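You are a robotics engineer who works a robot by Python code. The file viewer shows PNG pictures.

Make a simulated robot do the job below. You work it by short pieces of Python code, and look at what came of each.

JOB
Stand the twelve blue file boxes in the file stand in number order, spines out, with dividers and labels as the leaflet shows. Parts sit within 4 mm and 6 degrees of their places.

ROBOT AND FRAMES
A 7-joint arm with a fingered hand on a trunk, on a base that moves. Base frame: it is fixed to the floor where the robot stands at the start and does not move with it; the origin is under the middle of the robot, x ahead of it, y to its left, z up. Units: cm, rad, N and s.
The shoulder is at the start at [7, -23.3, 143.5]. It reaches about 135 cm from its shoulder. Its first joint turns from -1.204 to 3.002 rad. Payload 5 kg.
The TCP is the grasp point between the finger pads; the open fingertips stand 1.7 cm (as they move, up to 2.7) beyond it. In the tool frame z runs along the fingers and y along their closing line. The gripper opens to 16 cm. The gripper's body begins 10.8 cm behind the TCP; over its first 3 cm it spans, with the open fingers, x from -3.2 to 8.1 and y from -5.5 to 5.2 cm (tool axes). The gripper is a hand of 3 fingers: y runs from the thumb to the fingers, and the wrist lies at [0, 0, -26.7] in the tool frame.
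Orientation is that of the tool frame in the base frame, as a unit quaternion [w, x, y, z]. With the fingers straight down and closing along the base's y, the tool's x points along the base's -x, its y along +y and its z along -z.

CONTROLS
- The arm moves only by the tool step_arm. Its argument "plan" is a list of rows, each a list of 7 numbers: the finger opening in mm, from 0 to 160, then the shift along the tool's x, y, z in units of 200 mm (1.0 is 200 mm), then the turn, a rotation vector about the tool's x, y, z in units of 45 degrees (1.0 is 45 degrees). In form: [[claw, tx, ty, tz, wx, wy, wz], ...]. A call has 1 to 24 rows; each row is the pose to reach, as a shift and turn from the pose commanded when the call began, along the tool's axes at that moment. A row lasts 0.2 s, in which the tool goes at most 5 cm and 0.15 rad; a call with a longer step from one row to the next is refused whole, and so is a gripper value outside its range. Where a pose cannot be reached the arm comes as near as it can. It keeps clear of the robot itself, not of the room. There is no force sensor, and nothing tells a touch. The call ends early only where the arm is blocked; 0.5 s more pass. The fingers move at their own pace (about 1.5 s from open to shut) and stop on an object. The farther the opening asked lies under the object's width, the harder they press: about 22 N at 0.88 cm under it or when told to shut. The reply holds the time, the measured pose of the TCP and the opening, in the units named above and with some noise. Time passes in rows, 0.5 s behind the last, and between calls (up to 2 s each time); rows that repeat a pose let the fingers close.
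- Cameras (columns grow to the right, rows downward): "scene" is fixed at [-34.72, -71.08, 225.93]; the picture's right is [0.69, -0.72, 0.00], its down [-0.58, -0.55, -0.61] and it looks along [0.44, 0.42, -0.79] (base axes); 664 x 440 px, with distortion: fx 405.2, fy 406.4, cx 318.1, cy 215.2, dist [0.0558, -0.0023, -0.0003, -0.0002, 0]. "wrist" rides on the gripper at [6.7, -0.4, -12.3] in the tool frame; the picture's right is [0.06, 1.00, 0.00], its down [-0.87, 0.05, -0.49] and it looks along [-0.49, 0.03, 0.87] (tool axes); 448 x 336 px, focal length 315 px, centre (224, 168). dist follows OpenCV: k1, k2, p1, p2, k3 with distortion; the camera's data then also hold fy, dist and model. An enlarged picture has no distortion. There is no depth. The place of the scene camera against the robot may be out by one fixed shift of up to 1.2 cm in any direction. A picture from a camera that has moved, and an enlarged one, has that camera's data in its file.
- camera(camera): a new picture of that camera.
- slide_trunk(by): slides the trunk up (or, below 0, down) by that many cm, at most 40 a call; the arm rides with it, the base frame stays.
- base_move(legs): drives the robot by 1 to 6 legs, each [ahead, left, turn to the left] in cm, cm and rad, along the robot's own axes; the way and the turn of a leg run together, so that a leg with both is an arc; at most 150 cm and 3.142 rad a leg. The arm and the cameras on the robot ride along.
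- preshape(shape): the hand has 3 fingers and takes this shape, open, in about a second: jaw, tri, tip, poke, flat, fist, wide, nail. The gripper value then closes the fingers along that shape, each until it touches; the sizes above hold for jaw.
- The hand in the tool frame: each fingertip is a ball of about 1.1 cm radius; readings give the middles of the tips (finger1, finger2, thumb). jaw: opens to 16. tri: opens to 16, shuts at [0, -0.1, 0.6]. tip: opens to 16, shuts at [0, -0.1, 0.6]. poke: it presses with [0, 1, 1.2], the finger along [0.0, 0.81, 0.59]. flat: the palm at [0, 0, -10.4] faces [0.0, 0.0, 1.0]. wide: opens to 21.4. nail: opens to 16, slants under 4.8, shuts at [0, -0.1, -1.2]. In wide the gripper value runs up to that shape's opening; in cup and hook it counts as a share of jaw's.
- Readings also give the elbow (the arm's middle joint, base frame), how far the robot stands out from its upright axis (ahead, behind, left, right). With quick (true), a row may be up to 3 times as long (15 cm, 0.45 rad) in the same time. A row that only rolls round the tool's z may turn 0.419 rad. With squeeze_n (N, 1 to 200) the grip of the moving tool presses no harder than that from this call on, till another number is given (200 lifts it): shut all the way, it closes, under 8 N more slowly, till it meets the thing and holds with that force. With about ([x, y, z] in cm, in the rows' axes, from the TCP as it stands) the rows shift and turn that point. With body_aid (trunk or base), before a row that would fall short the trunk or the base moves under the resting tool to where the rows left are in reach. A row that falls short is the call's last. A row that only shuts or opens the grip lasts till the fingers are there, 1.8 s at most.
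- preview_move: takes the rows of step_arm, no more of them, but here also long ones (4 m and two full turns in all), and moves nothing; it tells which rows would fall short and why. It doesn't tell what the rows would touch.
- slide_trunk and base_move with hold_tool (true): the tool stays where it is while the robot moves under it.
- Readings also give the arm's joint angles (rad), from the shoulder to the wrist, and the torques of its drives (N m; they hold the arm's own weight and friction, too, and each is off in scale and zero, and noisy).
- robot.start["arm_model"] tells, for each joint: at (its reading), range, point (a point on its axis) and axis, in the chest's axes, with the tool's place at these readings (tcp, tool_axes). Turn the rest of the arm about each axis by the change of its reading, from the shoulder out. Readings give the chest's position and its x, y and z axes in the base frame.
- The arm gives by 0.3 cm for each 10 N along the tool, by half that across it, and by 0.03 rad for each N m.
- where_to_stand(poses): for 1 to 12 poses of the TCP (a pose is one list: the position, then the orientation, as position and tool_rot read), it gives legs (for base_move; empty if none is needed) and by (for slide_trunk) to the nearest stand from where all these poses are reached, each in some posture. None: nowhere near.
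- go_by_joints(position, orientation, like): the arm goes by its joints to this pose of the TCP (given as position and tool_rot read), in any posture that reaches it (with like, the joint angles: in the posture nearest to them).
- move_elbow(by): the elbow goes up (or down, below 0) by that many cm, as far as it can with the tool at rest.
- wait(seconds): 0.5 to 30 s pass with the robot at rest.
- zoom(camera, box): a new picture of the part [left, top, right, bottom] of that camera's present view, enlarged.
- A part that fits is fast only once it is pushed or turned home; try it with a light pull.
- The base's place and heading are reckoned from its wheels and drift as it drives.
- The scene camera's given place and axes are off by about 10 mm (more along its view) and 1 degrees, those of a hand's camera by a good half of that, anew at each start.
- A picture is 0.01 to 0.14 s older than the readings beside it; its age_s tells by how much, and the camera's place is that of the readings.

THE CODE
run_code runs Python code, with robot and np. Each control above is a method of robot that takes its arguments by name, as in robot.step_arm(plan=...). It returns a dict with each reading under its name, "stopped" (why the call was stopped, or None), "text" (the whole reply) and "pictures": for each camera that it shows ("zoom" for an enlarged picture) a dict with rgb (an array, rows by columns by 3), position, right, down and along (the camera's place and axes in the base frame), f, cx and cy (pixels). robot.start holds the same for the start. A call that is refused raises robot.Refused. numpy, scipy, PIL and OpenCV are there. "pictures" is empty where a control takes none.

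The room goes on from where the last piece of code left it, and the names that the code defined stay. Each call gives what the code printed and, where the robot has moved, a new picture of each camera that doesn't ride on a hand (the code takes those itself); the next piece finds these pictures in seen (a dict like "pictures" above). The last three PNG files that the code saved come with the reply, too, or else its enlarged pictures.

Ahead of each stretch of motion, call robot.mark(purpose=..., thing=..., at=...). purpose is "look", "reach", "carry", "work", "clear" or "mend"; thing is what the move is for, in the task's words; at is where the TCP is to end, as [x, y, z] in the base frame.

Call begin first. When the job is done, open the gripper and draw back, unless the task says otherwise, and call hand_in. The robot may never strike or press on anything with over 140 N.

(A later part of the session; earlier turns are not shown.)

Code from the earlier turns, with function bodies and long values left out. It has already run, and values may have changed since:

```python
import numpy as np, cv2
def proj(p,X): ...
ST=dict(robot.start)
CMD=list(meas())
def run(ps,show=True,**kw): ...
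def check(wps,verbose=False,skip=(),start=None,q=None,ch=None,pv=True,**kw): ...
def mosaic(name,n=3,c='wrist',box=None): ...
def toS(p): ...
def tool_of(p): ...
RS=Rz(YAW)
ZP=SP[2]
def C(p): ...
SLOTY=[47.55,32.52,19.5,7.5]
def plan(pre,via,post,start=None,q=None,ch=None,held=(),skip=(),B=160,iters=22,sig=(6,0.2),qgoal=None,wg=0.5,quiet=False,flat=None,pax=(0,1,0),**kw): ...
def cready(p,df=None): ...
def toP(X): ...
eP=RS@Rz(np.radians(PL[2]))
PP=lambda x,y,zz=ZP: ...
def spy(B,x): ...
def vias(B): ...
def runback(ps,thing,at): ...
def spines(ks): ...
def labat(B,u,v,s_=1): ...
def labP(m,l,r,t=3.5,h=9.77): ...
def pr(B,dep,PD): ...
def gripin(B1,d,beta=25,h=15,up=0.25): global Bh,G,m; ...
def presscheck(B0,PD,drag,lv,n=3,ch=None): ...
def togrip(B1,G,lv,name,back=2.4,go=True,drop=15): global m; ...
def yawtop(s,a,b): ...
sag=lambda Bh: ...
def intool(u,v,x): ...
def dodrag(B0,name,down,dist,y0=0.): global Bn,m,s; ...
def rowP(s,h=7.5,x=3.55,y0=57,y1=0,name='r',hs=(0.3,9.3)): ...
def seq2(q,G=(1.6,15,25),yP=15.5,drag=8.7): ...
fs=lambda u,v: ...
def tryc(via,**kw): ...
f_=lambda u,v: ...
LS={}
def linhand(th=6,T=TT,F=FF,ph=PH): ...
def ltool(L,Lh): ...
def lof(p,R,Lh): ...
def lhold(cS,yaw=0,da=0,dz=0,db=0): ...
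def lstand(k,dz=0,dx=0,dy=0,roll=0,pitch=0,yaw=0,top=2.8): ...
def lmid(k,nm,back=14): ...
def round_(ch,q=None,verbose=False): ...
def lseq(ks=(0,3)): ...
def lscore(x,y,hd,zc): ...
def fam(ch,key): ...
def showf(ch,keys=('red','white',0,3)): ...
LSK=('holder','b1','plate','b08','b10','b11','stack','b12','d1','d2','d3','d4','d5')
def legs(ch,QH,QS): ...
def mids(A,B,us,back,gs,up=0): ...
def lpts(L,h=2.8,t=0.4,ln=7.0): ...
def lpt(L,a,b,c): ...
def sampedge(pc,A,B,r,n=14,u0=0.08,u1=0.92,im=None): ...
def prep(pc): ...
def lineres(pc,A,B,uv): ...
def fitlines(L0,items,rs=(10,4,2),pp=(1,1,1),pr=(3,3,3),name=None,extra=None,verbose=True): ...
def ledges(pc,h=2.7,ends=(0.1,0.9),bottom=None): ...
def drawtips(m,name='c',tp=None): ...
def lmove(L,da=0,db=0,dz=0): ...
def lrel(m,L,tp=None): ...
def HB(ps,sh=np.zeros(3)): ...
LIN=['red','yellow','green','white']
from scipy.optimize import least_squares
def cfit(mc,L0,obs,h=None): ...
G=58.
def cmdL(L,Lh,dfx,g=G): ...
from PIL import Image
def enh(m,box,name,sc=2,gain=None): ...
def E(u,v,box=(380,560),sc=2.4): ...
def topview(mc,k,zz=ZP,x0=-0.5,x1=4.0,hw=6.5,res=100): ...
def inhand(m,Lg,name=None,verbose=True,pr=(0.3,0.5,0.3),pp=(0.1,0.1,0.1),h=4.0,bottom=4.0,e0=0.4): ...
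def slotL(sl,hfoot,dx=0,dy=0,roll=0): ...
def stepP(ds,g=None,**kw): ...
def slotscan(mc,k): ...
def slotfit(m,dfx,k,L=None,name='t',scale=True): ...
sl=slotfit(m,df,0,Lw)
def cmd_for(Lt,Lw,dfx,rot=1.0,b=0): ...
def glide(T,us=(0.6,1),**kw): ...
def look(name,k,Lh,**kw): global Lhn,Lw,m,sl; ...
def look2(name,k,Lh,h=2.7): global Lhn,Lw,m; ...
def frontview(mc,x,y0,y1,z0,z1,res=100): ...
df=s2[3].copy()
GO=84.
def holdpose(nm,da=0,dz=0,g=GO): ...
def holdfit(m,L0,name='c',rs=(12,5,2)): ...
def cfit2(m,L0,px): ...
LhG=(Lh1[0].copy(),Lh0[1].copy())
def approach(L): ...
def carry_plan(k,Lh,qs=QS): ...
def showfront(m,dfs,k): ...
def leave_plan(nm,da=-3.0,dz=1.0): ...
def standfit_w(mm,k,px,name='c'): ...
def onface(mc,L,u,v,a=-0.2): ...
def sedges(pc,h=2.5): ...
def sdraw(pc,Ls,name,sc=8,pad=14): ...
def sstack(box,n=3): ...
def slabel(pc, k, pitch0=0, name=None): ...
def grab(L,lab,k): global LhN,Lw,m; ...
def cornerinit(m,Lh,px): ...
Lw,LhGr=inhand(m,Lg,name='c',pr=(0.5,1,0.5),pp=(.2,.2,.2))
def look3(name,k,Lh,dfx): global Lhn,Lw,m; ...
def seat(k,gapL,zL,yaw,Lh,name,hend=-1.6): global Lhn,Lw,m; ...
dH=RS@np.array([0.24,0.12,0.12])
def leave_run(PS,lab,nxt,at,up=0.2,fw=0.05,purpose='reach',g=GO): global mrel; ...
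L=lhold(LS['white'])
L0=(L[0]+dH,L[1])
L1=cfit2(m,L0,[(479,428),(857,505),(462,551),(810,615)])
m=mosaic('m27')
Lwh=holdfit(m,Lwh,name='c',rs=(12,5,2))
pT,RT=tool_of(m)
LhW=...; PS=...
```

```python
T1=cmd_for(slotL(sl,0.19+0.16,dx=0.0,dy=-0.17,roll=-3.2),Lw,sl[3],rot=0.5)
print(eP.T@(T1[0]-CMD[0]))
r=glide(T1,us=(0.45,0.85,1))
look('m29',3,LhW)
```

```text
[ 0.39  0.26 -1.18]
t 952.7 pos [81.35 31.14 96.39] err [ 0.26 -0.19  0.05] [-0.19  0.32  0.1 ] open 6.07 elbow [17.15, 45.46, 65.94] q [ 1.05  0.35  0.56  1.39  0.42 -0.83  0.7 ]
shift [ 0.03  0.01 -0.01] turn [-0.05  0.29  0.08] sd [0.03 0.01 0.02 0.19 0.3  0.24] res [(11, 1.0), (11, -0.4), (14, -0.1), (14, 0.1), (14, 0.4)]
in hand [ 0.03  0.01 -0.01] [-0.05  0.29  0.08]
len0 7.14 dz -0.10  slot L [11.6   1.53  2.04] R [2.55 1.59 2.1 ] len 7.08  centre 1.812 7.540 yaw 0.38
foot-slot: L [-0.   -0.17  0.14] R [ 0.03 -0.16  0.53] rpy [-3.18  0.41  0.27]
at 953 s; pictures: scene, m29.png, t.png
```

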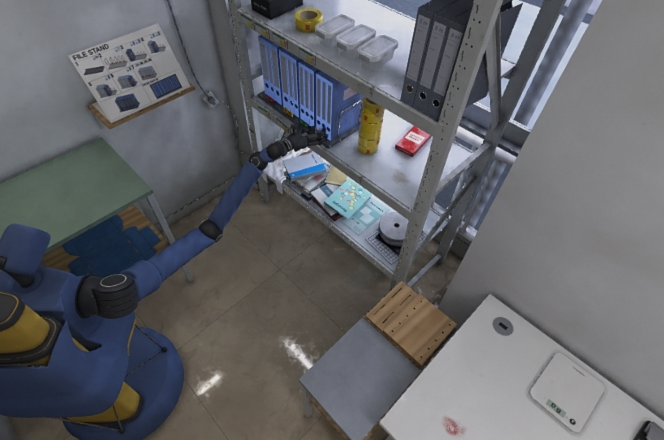

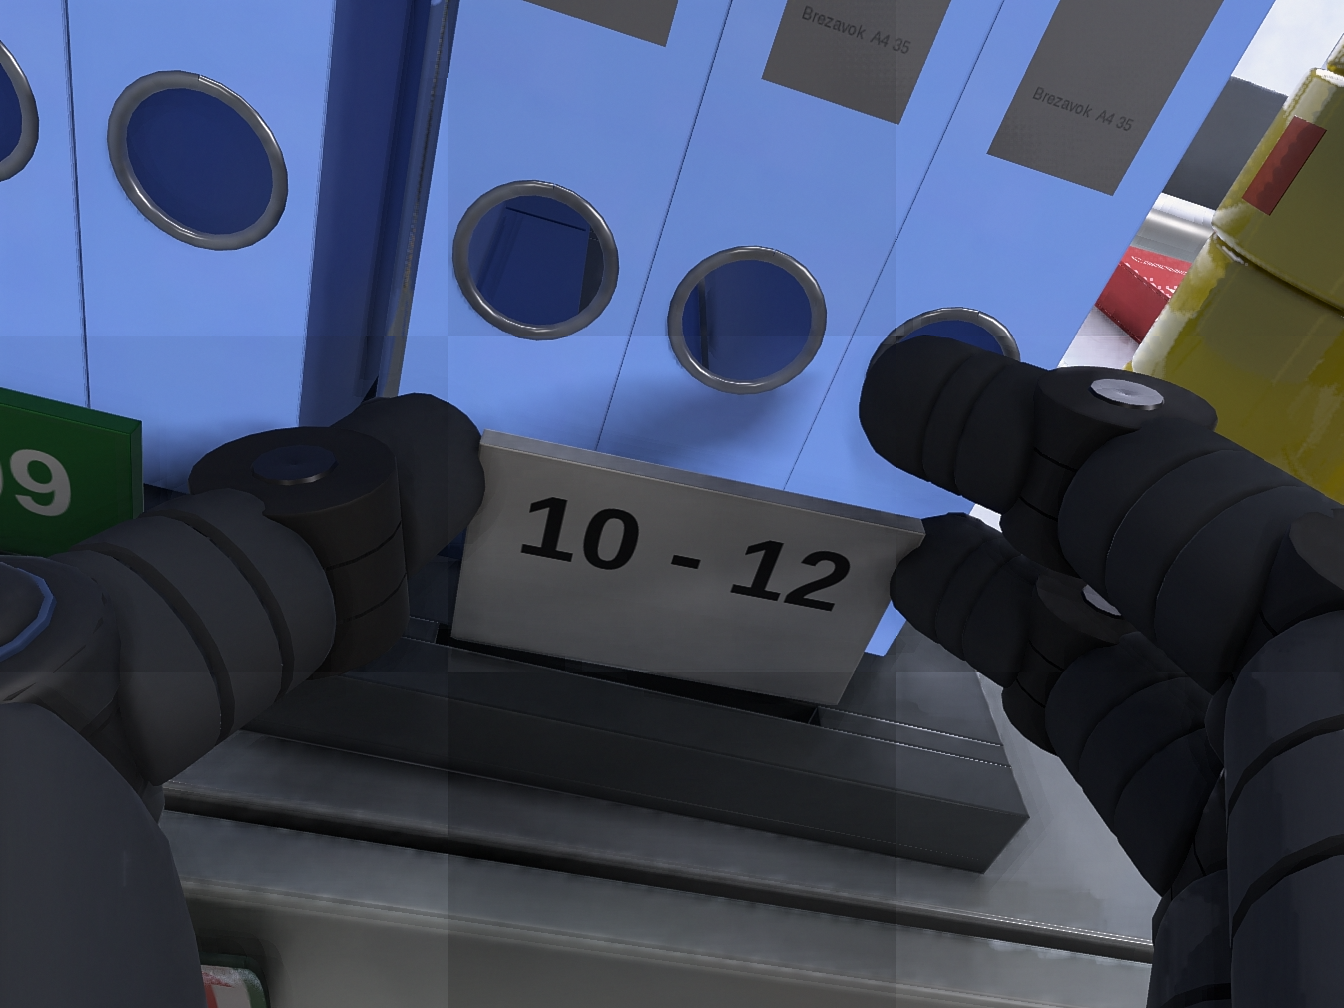

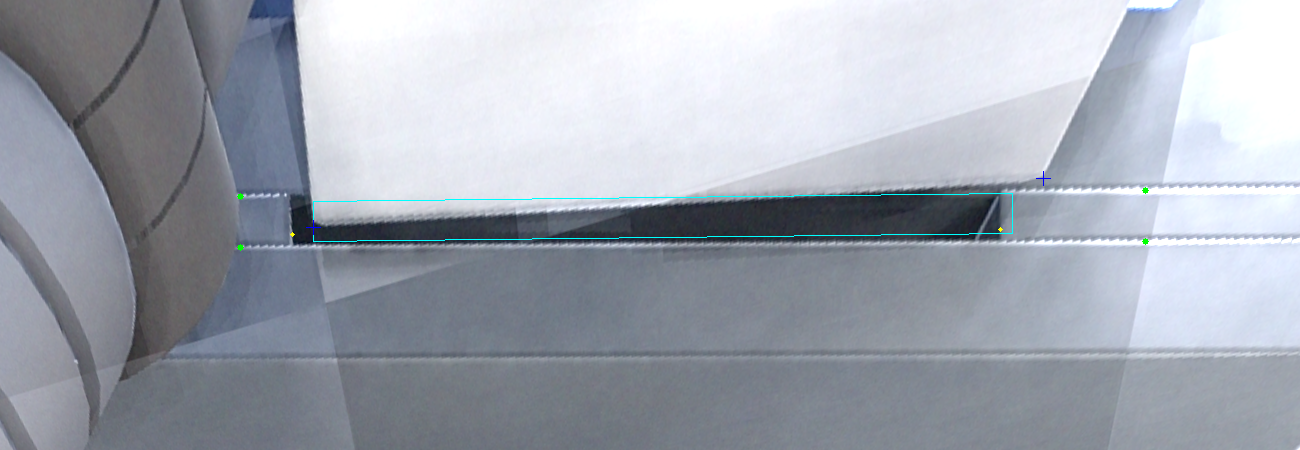

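```python
r=stepP([(-0.01,0.03,-0.22),(-0.02,0.08,-0.44)])
s3=look3('m30',3,LhW,sl[3])
```

```text
t 953.8 pos [81.36 31.44 95.87] err [ 0.28  0.02 -0.03] [-0.19  0.32  0.1 ] open 6.07 elbow [16.74, 45.67, 65.65] q [ 1.04  0.34  0.57  1.39  0.42 -0.83  0.71]
shift [ 0.04  0.   -0.02] turn [ 0.02 -0.2   0.03] sd [0.03 0.01 0.02 0.21 0.46 0.26] res [(7, 0.3), (14, -0.3), (13, -0.0), (14, 0.0)]
in hand [ 0.04  0.   -0.02] [ 0.02 -0.2   0.03]
slot L [11.6   1.51  2.02] R [2.55 1.56 2.08] len 7.18  centre 1.789 7.680 yaw 0.35
foot-slot: L [ 0.05 -0.02 -0.44] R [ 0.07 -0.01 -0.06] rpy [-3.15 -0.1   0.16]
at 954 s; pictures: scene, m30.png, t.png
```

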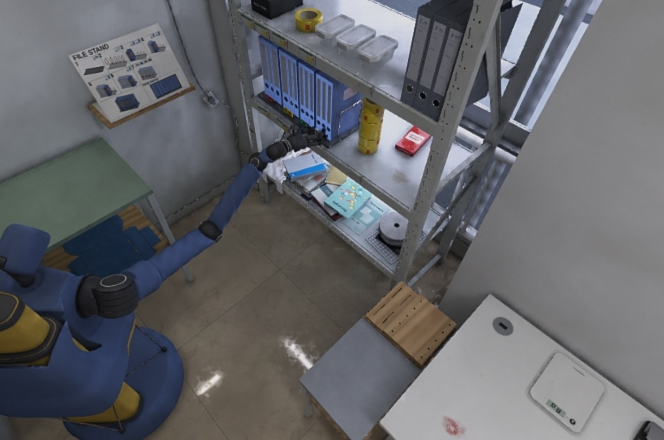

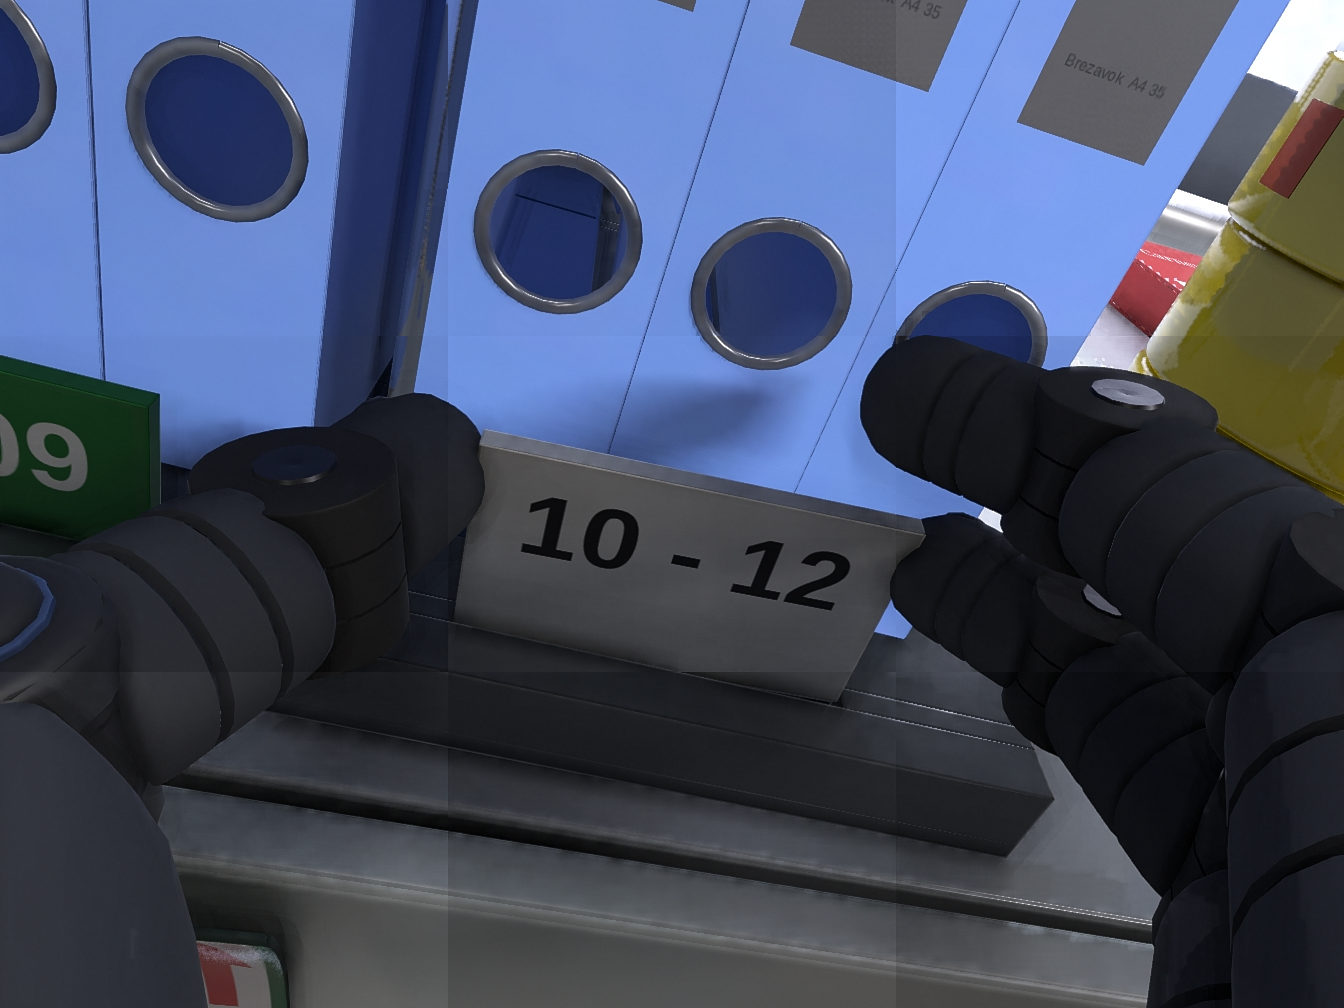

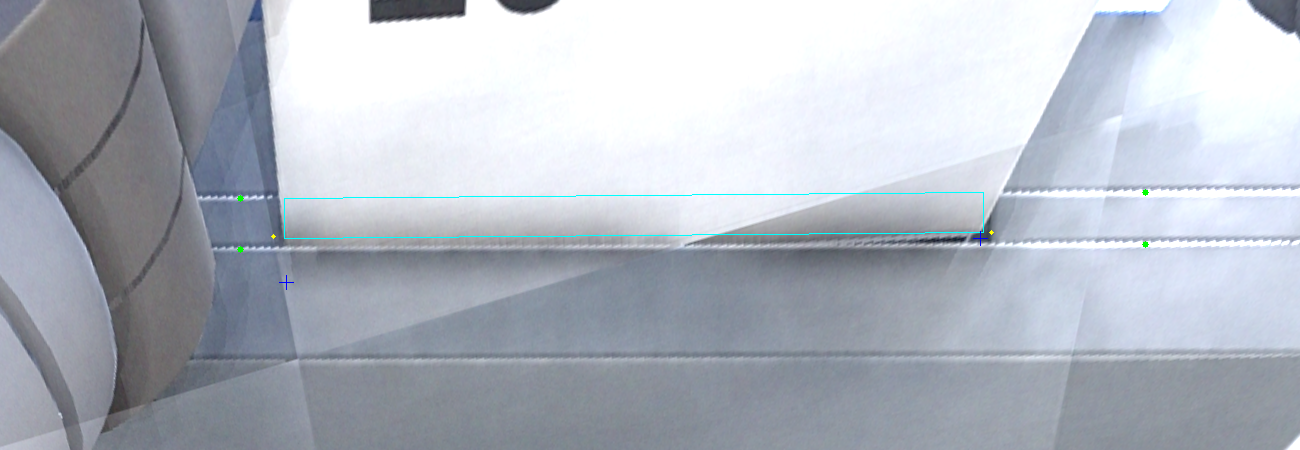

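```python
seat(3,-0.02,-0.38,0.3,LhW,'m31')
```

```text
[-0.   -0.03 -0.  ] [-0.   -0.1  -0.04] [-0.   -0.21 -0.29] [-0.   -0.27 -0.69] [-0.   -0.27 -1.09] [-0.   -0.27 -1.39] t 955.3 pos [81.17 31.16 94.68] err [0.12 0.01 0.17] [-0.27 -0.    0.04] open 6.05 elbow [16.31, 46.7, 65.46] q [ 1.04  0.32  0.6   1.4   0.41 -0.81  0.74]
force [-3.04  0.59 -1.83]
shift [0.02 0.02 0.04] turn [-0.21 -1.64  0.1 ] sd [0.05 0.02 0.03 0.36 1.41 0.46] res [(8, 0.2), (12, -0.3), (11, 0.0), (13, -0.0)]
in hand [0.02 0.02 0.04] [-0.21 -1.64  0.1 ]
at 955 s; pictures: scene, m31.png, f.png
```

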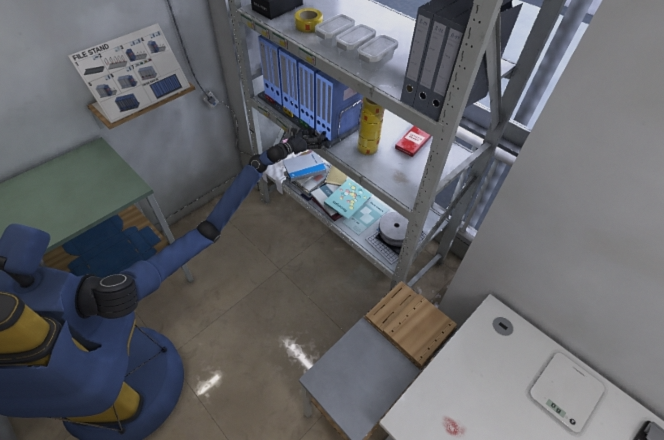

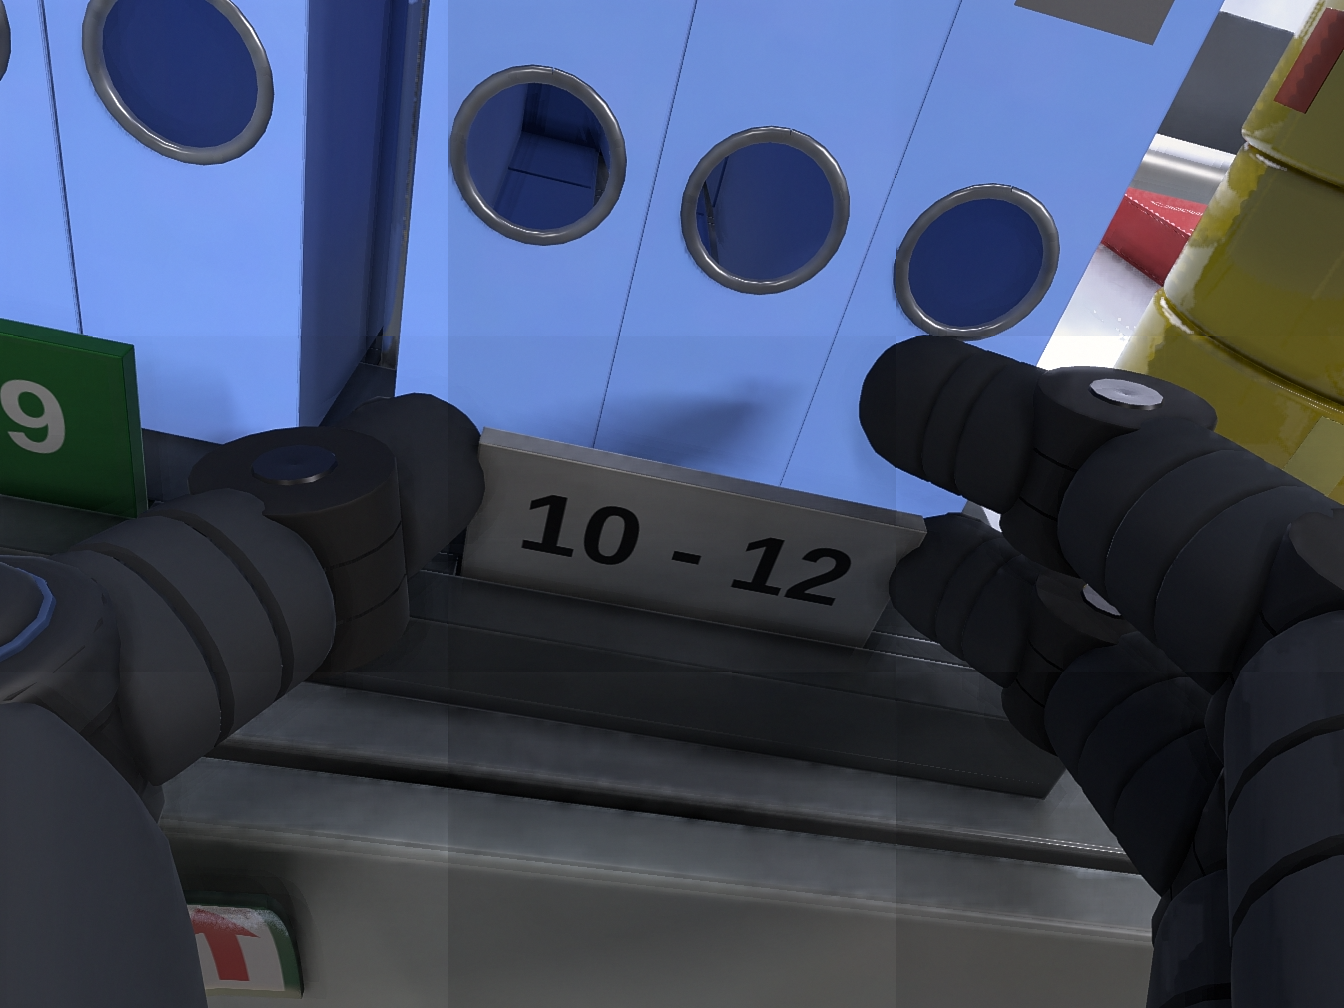

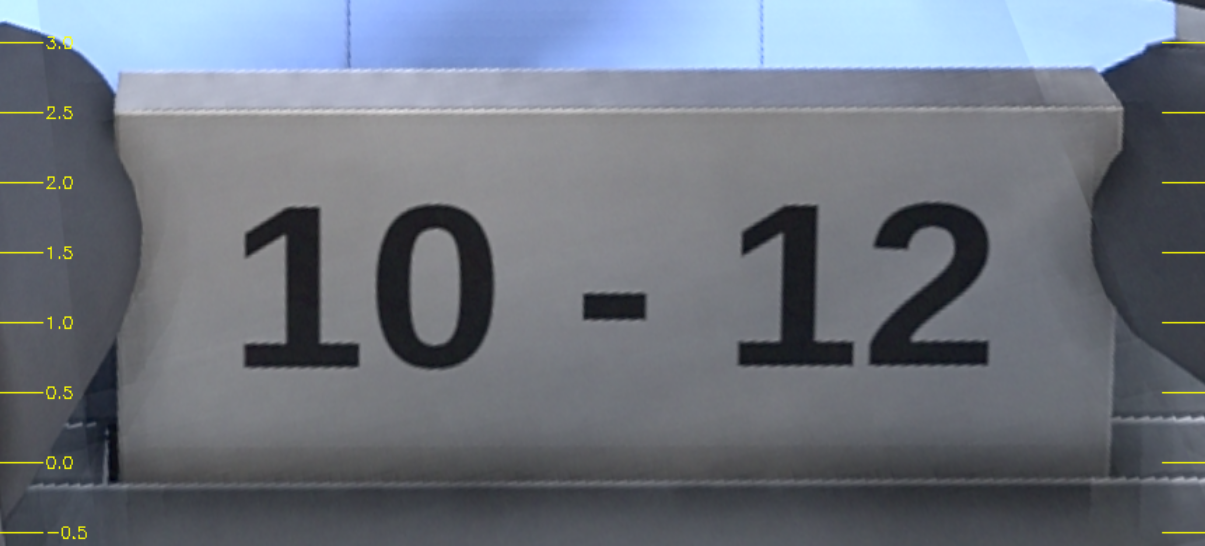

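```python
p0,R0=CMD[0].copy(),CMD[1].copy(); d=np.array([0,0,0.18])+0.14*eP[:,0]
robot.mark(purpose='clear',thing='label 10-12',at=[float(v) for v in p0-5*eP[:,0]+np.array([0,0,2.])])
r=run([(p0+d*0.8,R0,G),(p0+d,R0,70.),(p0+d+np.array([0,0,0.05]),R0,GO),(p0+d+np.array([0,0,0.1]),R0,GO)])
m=mrel=mosaic('rel')
```

```text
t 957.3 pos [81.49 31.08 94.8 ] err [ 0.3  -0.06  0.01] [-0.21 -0.03 -0.2 ] open 8.31 elbow [16.35, 46.47, 65.53] q [ 1.04  0.33  0.6   1.39  0.41 -0.8   0.74]
at 957 s; pictures: scene, rel.png
```

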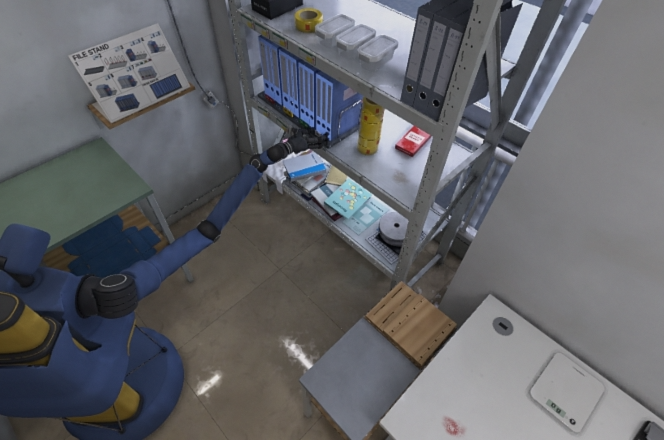

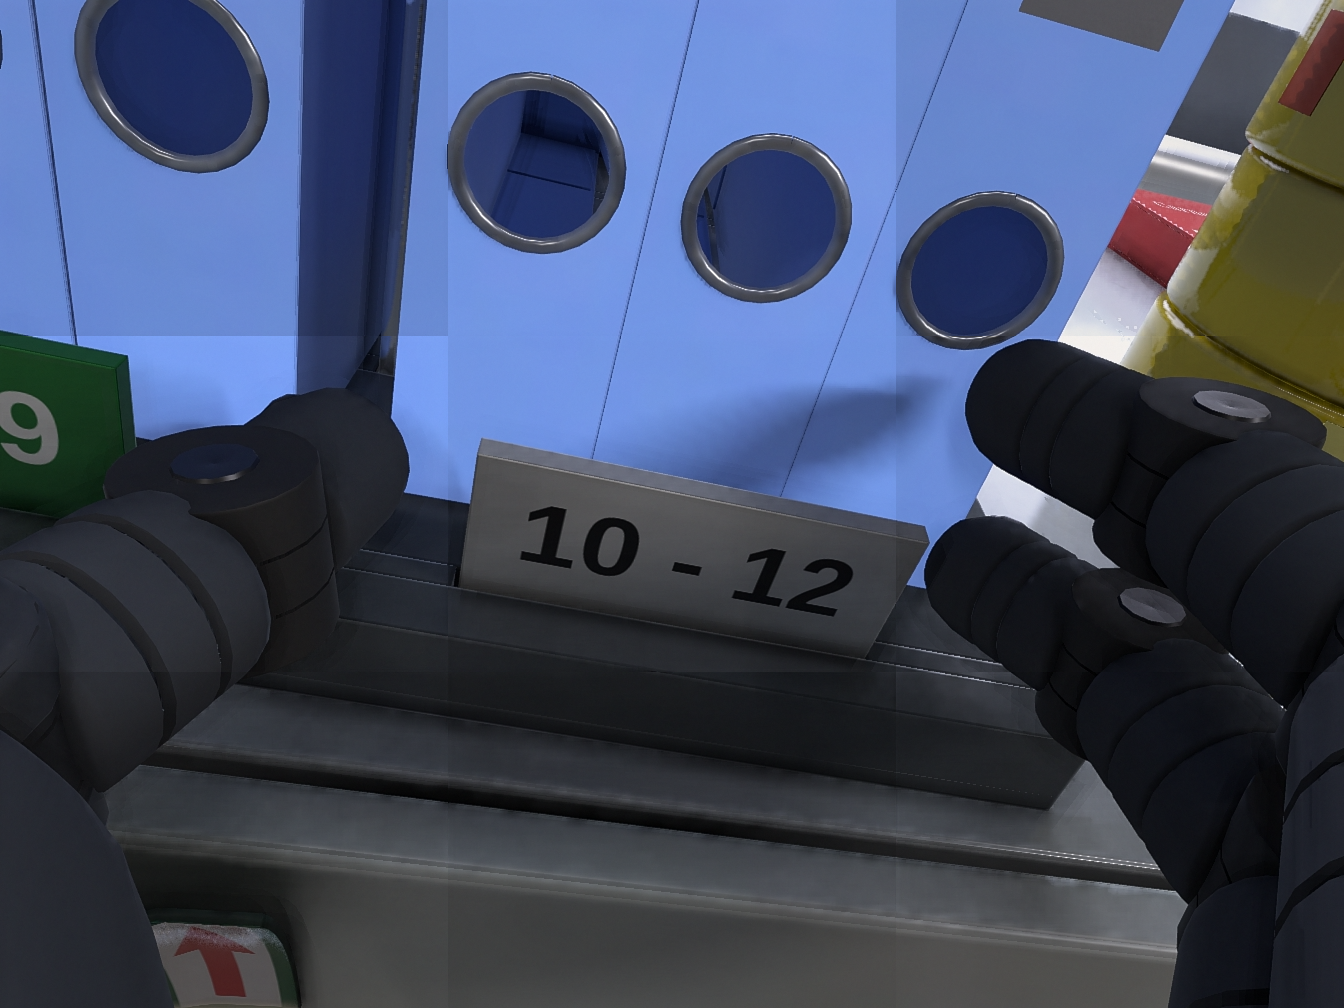

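```python
Lww,mc=standfit_w(mrel,3,[(477,454),(929,542)])
print(onface(mc,Lww,460,589),onface(mc,Lww,866,659))
lrel(mrel,(Lww[0]-df,Lww[1])); print()
sp=cready(sstack([280,100,360,160],4))
Image.fromarray(sp['rgb']).resize((1328,882),Image.BICUBIC).save('zB.png')
```

```text
shift [-0.03  0.01  0.02] turn [-0.22 -4.43  0.04] sd [0.04 0.01 0.03 0.29 1.18 0.39] res [(14, 0.3), (11, -0.7), (14, 0.0), (14, -0.1)]
rpy [-0.22 -4.43  0.04]
[-0.2   3.46 -2.79] [-0.2  -3.54 -2.75]
   upper [ 0.7  -4.48  2.22]   lower [ 0.18 -5.03 -0.68]   thumb [ 0.29  5.75 -1.04]
at 957 s; pictures: c.png, zB.png
```

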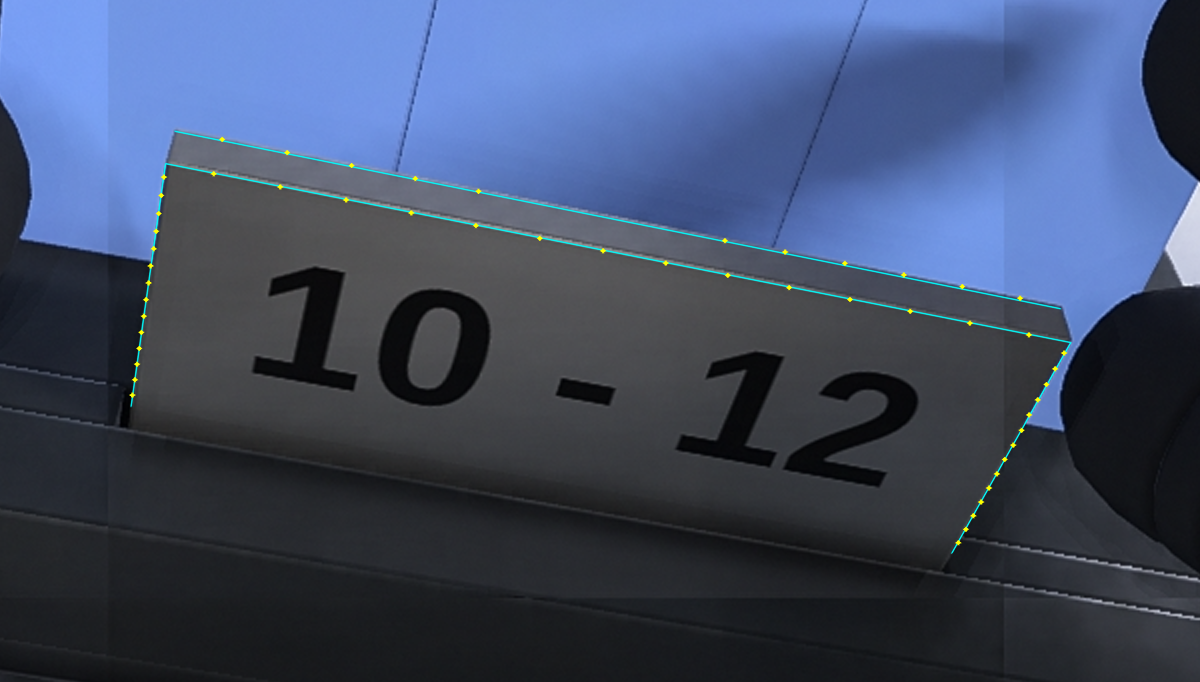

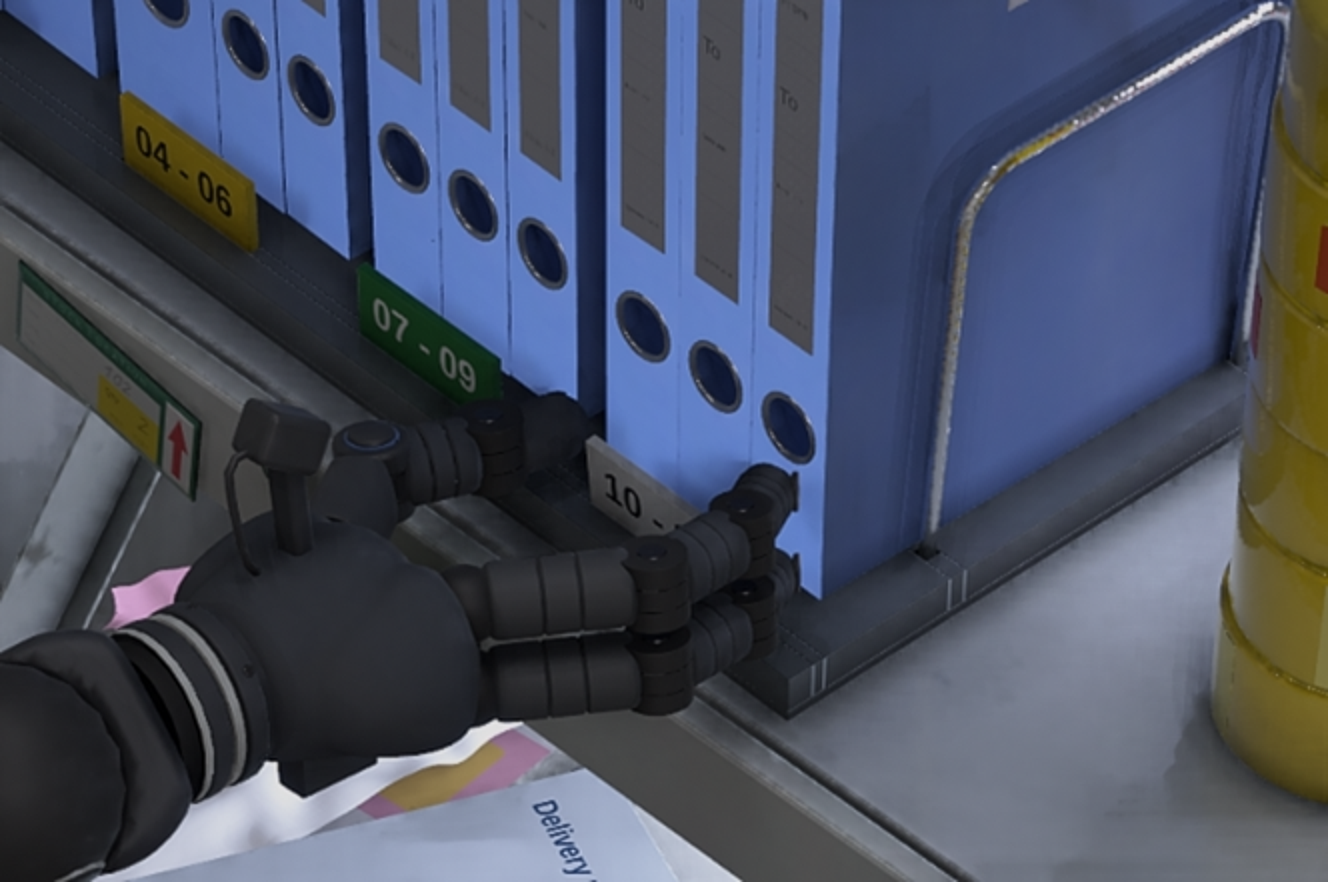

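```python
p0,R0=CMD[0].copy(),CMD[1].copy()
robot.mark(purpose='mend',thing='label 10-12 (leaning)',at=[float(v) for v in p0-1.3*eP[:,0]])
f=lambda dx,dy,dz,g:(p0+eP@np.array([dx,dy,dz]),R0,g)
r=run([f(-0.9,-0.1,0.1,GO),f(-1.9,-0.2,0.2,GO),f(-2.3,-0.2,0.2,GO),f(-2.3,-0.2,0.2,32.)])
m=mosaic('m32')
print(ST['fingertips'])
```

```text
t 960.0 pos [79.08 31.21 94.84] err [ 0.2   0.01 -0.15] [-0.2  -0.01 -0.04] open 3.06 elbow [15.7, 46.9, 64.19] q [ 1.02  0.31  0.59  1.46  0.44 -0.84  0.72]
[[1.52, 2.52, 0.62], [-1.45, 2.49, 0.56], [-0.02, -2.59, 0.4]]
at 960 s; pictures: scene, m32.png
```

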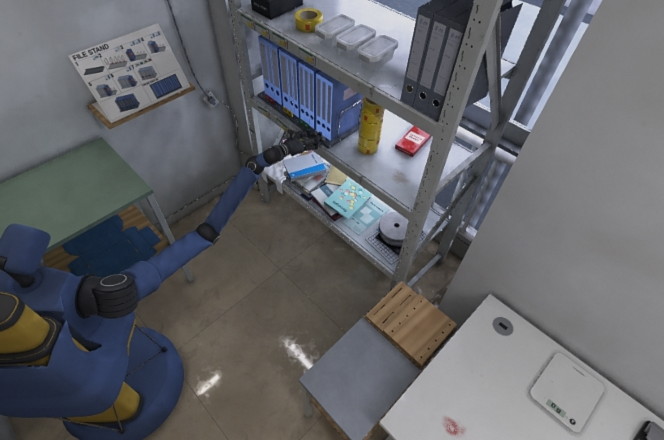

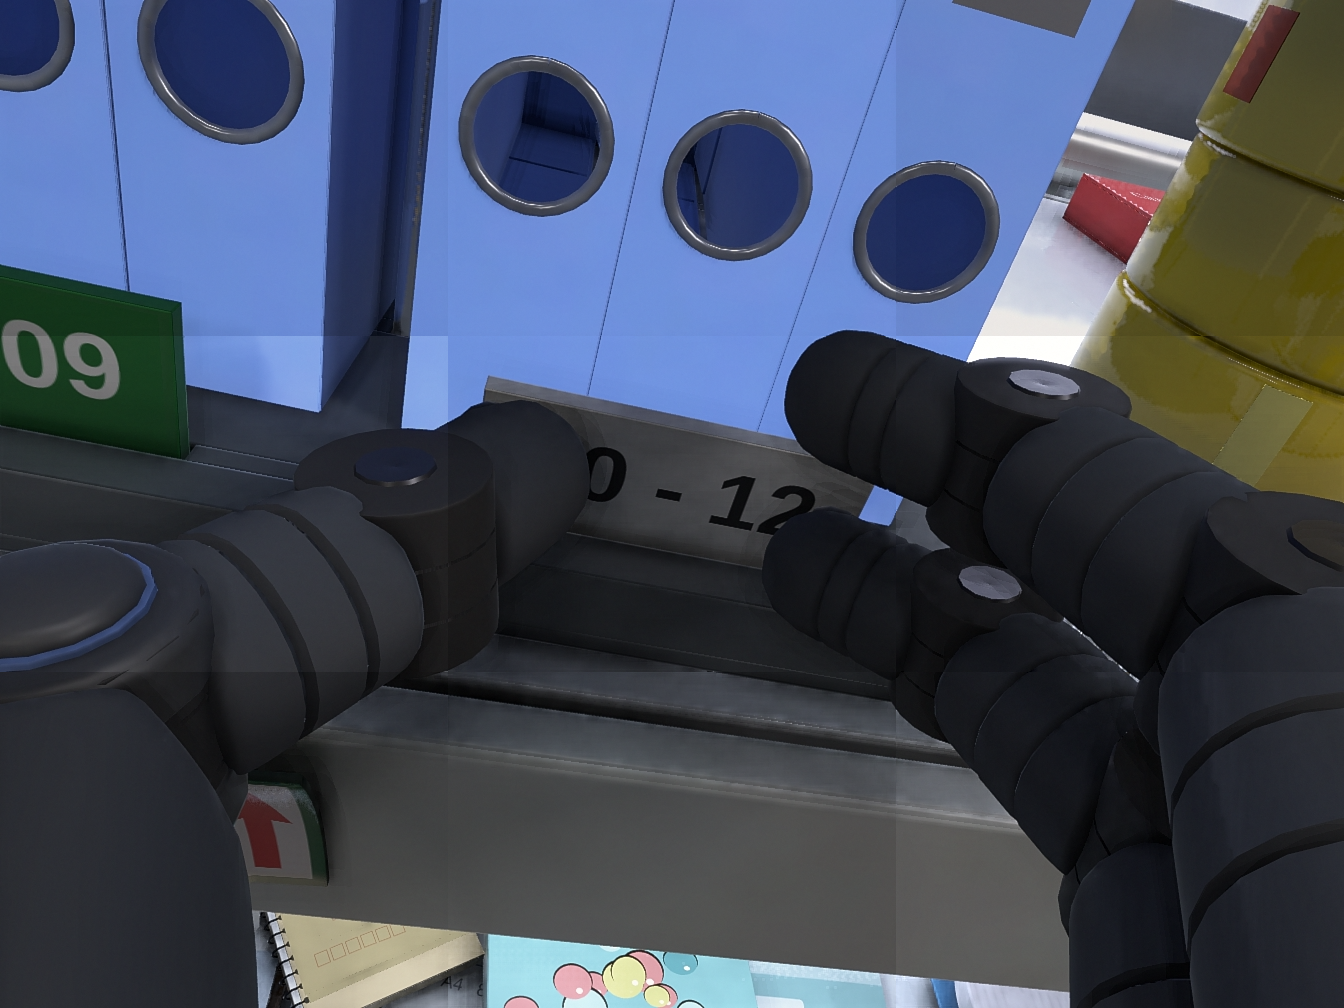

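```python
def rayhit(mc,u,v,p0,n):
    d=mc['along']+mc['right']*(u-mc['cx'])/mc['f']+mc['down']*(v-mc['cy'])/mc['f']
    return mc['position']+d*((np.array(p0)-mc['position'])@n)/(d@n)
c=toP(lpt(Lww,-0.2,0,-2.77)); dfr=df+eP@np.array([1.24-c[0],SLOTY[3]-c[1],ZP-c[2]]); print(c,RS.T@dfr)
mc0=cready(mrel,dfr)
F=[((536,162),(536,136),3.55),((767,218),(738,185),3.55),((980,270),(926,232),3.55),((128,355),(182,302),1.72),((481,438),(488,376),1.36)]
X=[rayhit(mc0,*a,PP(x,0,ZP),eP[:,0]) for a,b,x in F]
for q in X: print(toP(q)-[0,0,ZP])
def reg(m,X,px,d0):
    mc=cready(m,d0)
    s=least_squares(lambda d:np.concatenate([proj(mc,q-d).ravel()-np.array(u) for q,u in zip(X,px)]),np.zeros(3))
    print('reg',(eP.T@s.x).round(2),s.fun.round(1)); return d0+s.x
d1=reg(m,X,[b for a,b,x in F],dfr)
def tipsP(m,d):
    pT,RT=tool_of(m); t=np.array(ST['fingertips']); o=[(toP(pT+d+RT@q)-[0,0,ZP]) for q in t]
    print('tips upper',o[0].round(2),'lower',o[1].round(2),'thumb',o[2].round(2)); return o
tp=tipsP(m,d1)
```

```text
[ 1.55  7.48 91.94] [-0.32 -0.43 -0.05]
[ 3.55 11.    6.27]
[3.55 7.49 6.29]
[3.55 4.03 6.31]
[ 1.72 16.07  2.78]
[ 1.36 11.    2.82]
reg [ 0.19 -0.14  0.05] [ 0.2 -0.6  0.1  0.5 -0.2  0.4 -0.1 -0.2 -0.1 -0.1]
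tips upper [-0.55  5.45  4.89] lower [-0.9   4.97  1.98] thumb [-0.87 10.22  2.5 ]
at 960 s; pictures: none, as the robot has not moved
```

```python
r=stepP([(0.45,0,-0.2),(0.72,0,-0.25),(0.88,0,-0.25)])
m=mosaic('m33')
```

```text
t 960.9 pos [79.92 31.02 94.7 ] err [ 0.16 -0.08 -0.04] [-0.11  0.14 -0.14] open 3.23 elbow [15.77, 46.63, 64.42] q [ 1.03  0.32  0.6   1.44  0.43 -0.83  0.72]
at 961 s; pictures: scene, m33.png
```

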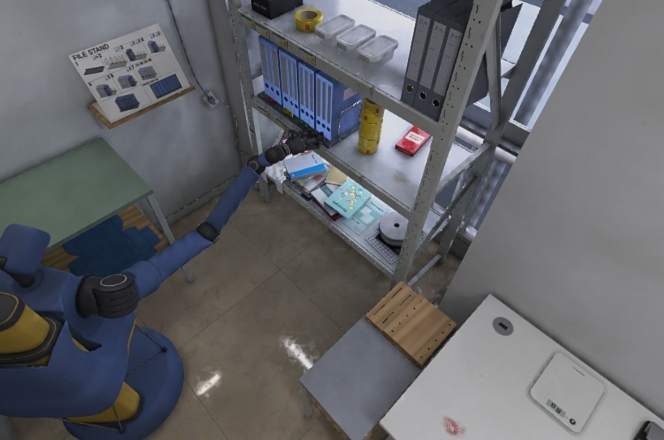

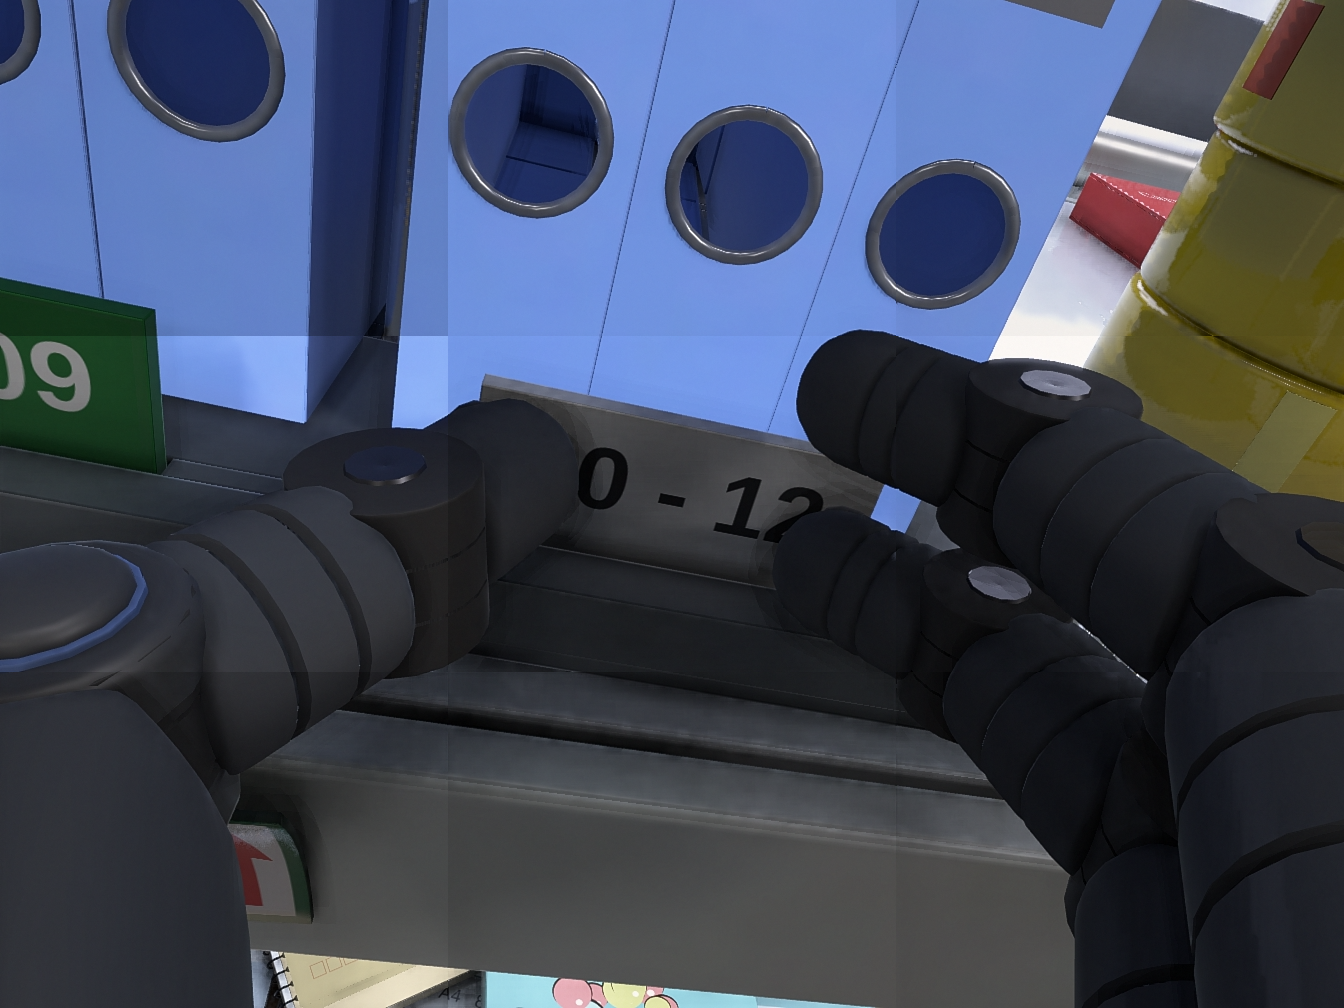

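```python
d2=reg(m,X[:4],[(531,132),(744,185),(942,234),(156,310)],d1)
tp=tipsP(m,d2)
mc=cready(m,d2)
for u,v in ((485,375),(640,406),(790,438)): print('top back edge',(toP(rayhit(mc,u,v,PP(0,0,ZP+2.8),np.array([0,0,1.])))-[0,0,ZP]).round(2))
for u,v in ((560,550),(750,584)): print('lip',(toP(rayhit(mc,u,v,PP(0,0,ZP),np.array([0,0,1.])))-[0,0,ZP]).round(2))
enh(m,(440,340,920,620),'e1',sc=3,gain=140)
```

```text
reg [-0.17 -0.02 -0.06] [-0.2  0.5  0.2 -0.   0.  -0.  -0.  -0.4]
tips upper [0.29 5.35 4.65] lower [0.02 4.84 1.64] thumb [ 0.07 10.35  2.21]
top back edge [ 1.82 11.    2.8 ]
top back edge [1.89 8.4  2.8 ]
top back edge [1.89 5.76 2.8 ]
lip [1.2 9.2 0. ]
lip [1.25 5.68 0.  ]
at 961 s; pictures: e1.png
```

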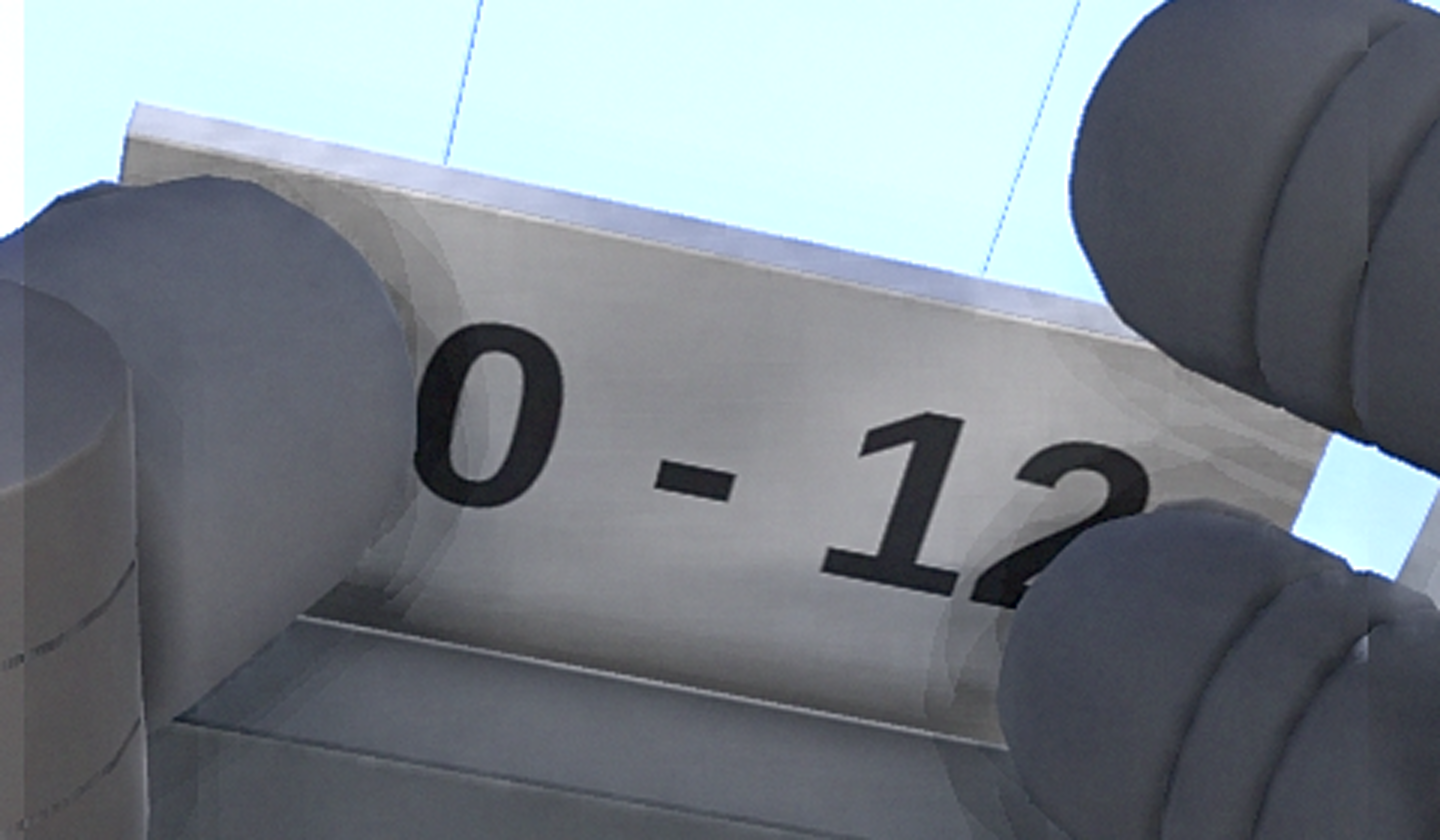

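```python
p0,R0=CMD[0].copy(),CMD[1].copy(); GN=32.
f=lambda dx,dy,dz:(p0+eP@np.array([dx,dy,dz]),R0,GN)
DY=SLOTY[0]-SLOTY[3]
W=[f(-3.5,0.3,0.8),f(-6,DY*0.5,2.0),f(-4.5,DY-0.5,1.0),f(-1.3,DY,0.3)]
PS=check(W,skip=LSK,v=4.0,blend=2.5)[0]
print(np.array([toP(p[0]) for p in PS]).round(1))
```

```text
rows 14 min self 11.9 margin 0.48 err 0.000 clr 2 green 5 qend [ 1.28  0.1   0.25  0.86  0.74 -0.39  0.87]
every row is in reach
[[-1.2  8.2 95. ]
 [-3.2  9.3 95.4]
 [-4.3 12.5 95.8]
 [-4.8 16.3 96. ]
 [-5.3 20.2 96.3]
 [-5.8 24.  96.5]
 [-6.1 27.9 96.7]
 [-6.  31.8 96.6]
 [-5.7 35.6 96.4]
 [-5.4 39.5 96.2]
 [-5.1 43.4 96. ]
 [-4.3 46.8 95.7]
 [-2.5 48.1 95.2]
 [-1.6 48.2 95. ]]
at 961 s; pictures: scene
```

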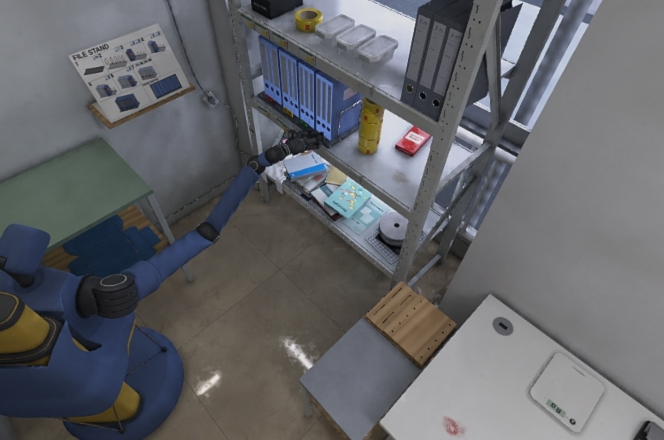

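```python
pre=[f(-3.5,0.3,0.8)]; post=[f(-4.5,DY-0.3,1.5),f(-1.3,DY,0.3)]
via=[f(-6,DY*0.5,3.0)]
W=plan(pre,via,post,skip=LSK,qgoal=[1.3,0.2,0.05,0.85,0.75,-0.5,1.05],wg=0.5,cl=5.5,sc=10,sig=(2,0.25),iters=24,mg=0.3)[0]
PS=check(W,skip=LSK,v=4.0,blend=2.5)[0]
print(np.array([toP(p[0]) for p in PS]).round(1))
for p,R,g in PS:
    t=[toP(p+R@np.array(q)) for q in ST['fingertips']]; print(round(max(q[0] for q in t),1),round(min(q[2] for q in t)-ZP,1),end=' | ')
```

```text
cost 1.2 margin 0.45 self 12.3 clr 3.4 err 0.0 qend [ 1.26  0.14  0.15  0.85  0.76 -0.45  0.95]
  via [ -6.  29. 105.] az -4 dn 14 y_z 0.18
rows 15 min self 12.4 margin 0.47 err 0.000 clr 4 green 5 qend [ 1.27  0.14  0.16  0.85  0.76 -0.44  0.95]
every row is in reach
[[ -1.2   8.2  95. ]
 [ -3.3   9.2  95.8]
 [ -4.3  12.2  97.3]
 [ -4.8  15.7  98.9]
 [ -5.4  19.2 100.5]
 [ -5.9  22.8 102.2]
 [ -6.4  26.3 103.8]
 [ -6.6  29.8 104.3]
 [ -6.3  33.4 102.9]
 [ -5.9  36.9 101.3]
 [ -5.6  40.5  99.7]
 [ -5.2  44.   98. ]
 [ -4.3  47.1  96.4]
 [ -2.5  48.1  95.4]
 [ -1.6  48.2  95. ]]
-0.5 1.9 | -2.5 2.7 | -3.6 4.2 | -4.0 5.8 | -4.5 7.4 | -5.0 9.0 | -5.4 10.7 | -5.6 11.1 | -5.4 9.8 | -5.1 8.2 | -4.7 6.6 | -4.4 4.9 | -3.6 3.4 | -1.8 2.3 | -0.9 2.0 |
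at 961 s; pictures: scene
```

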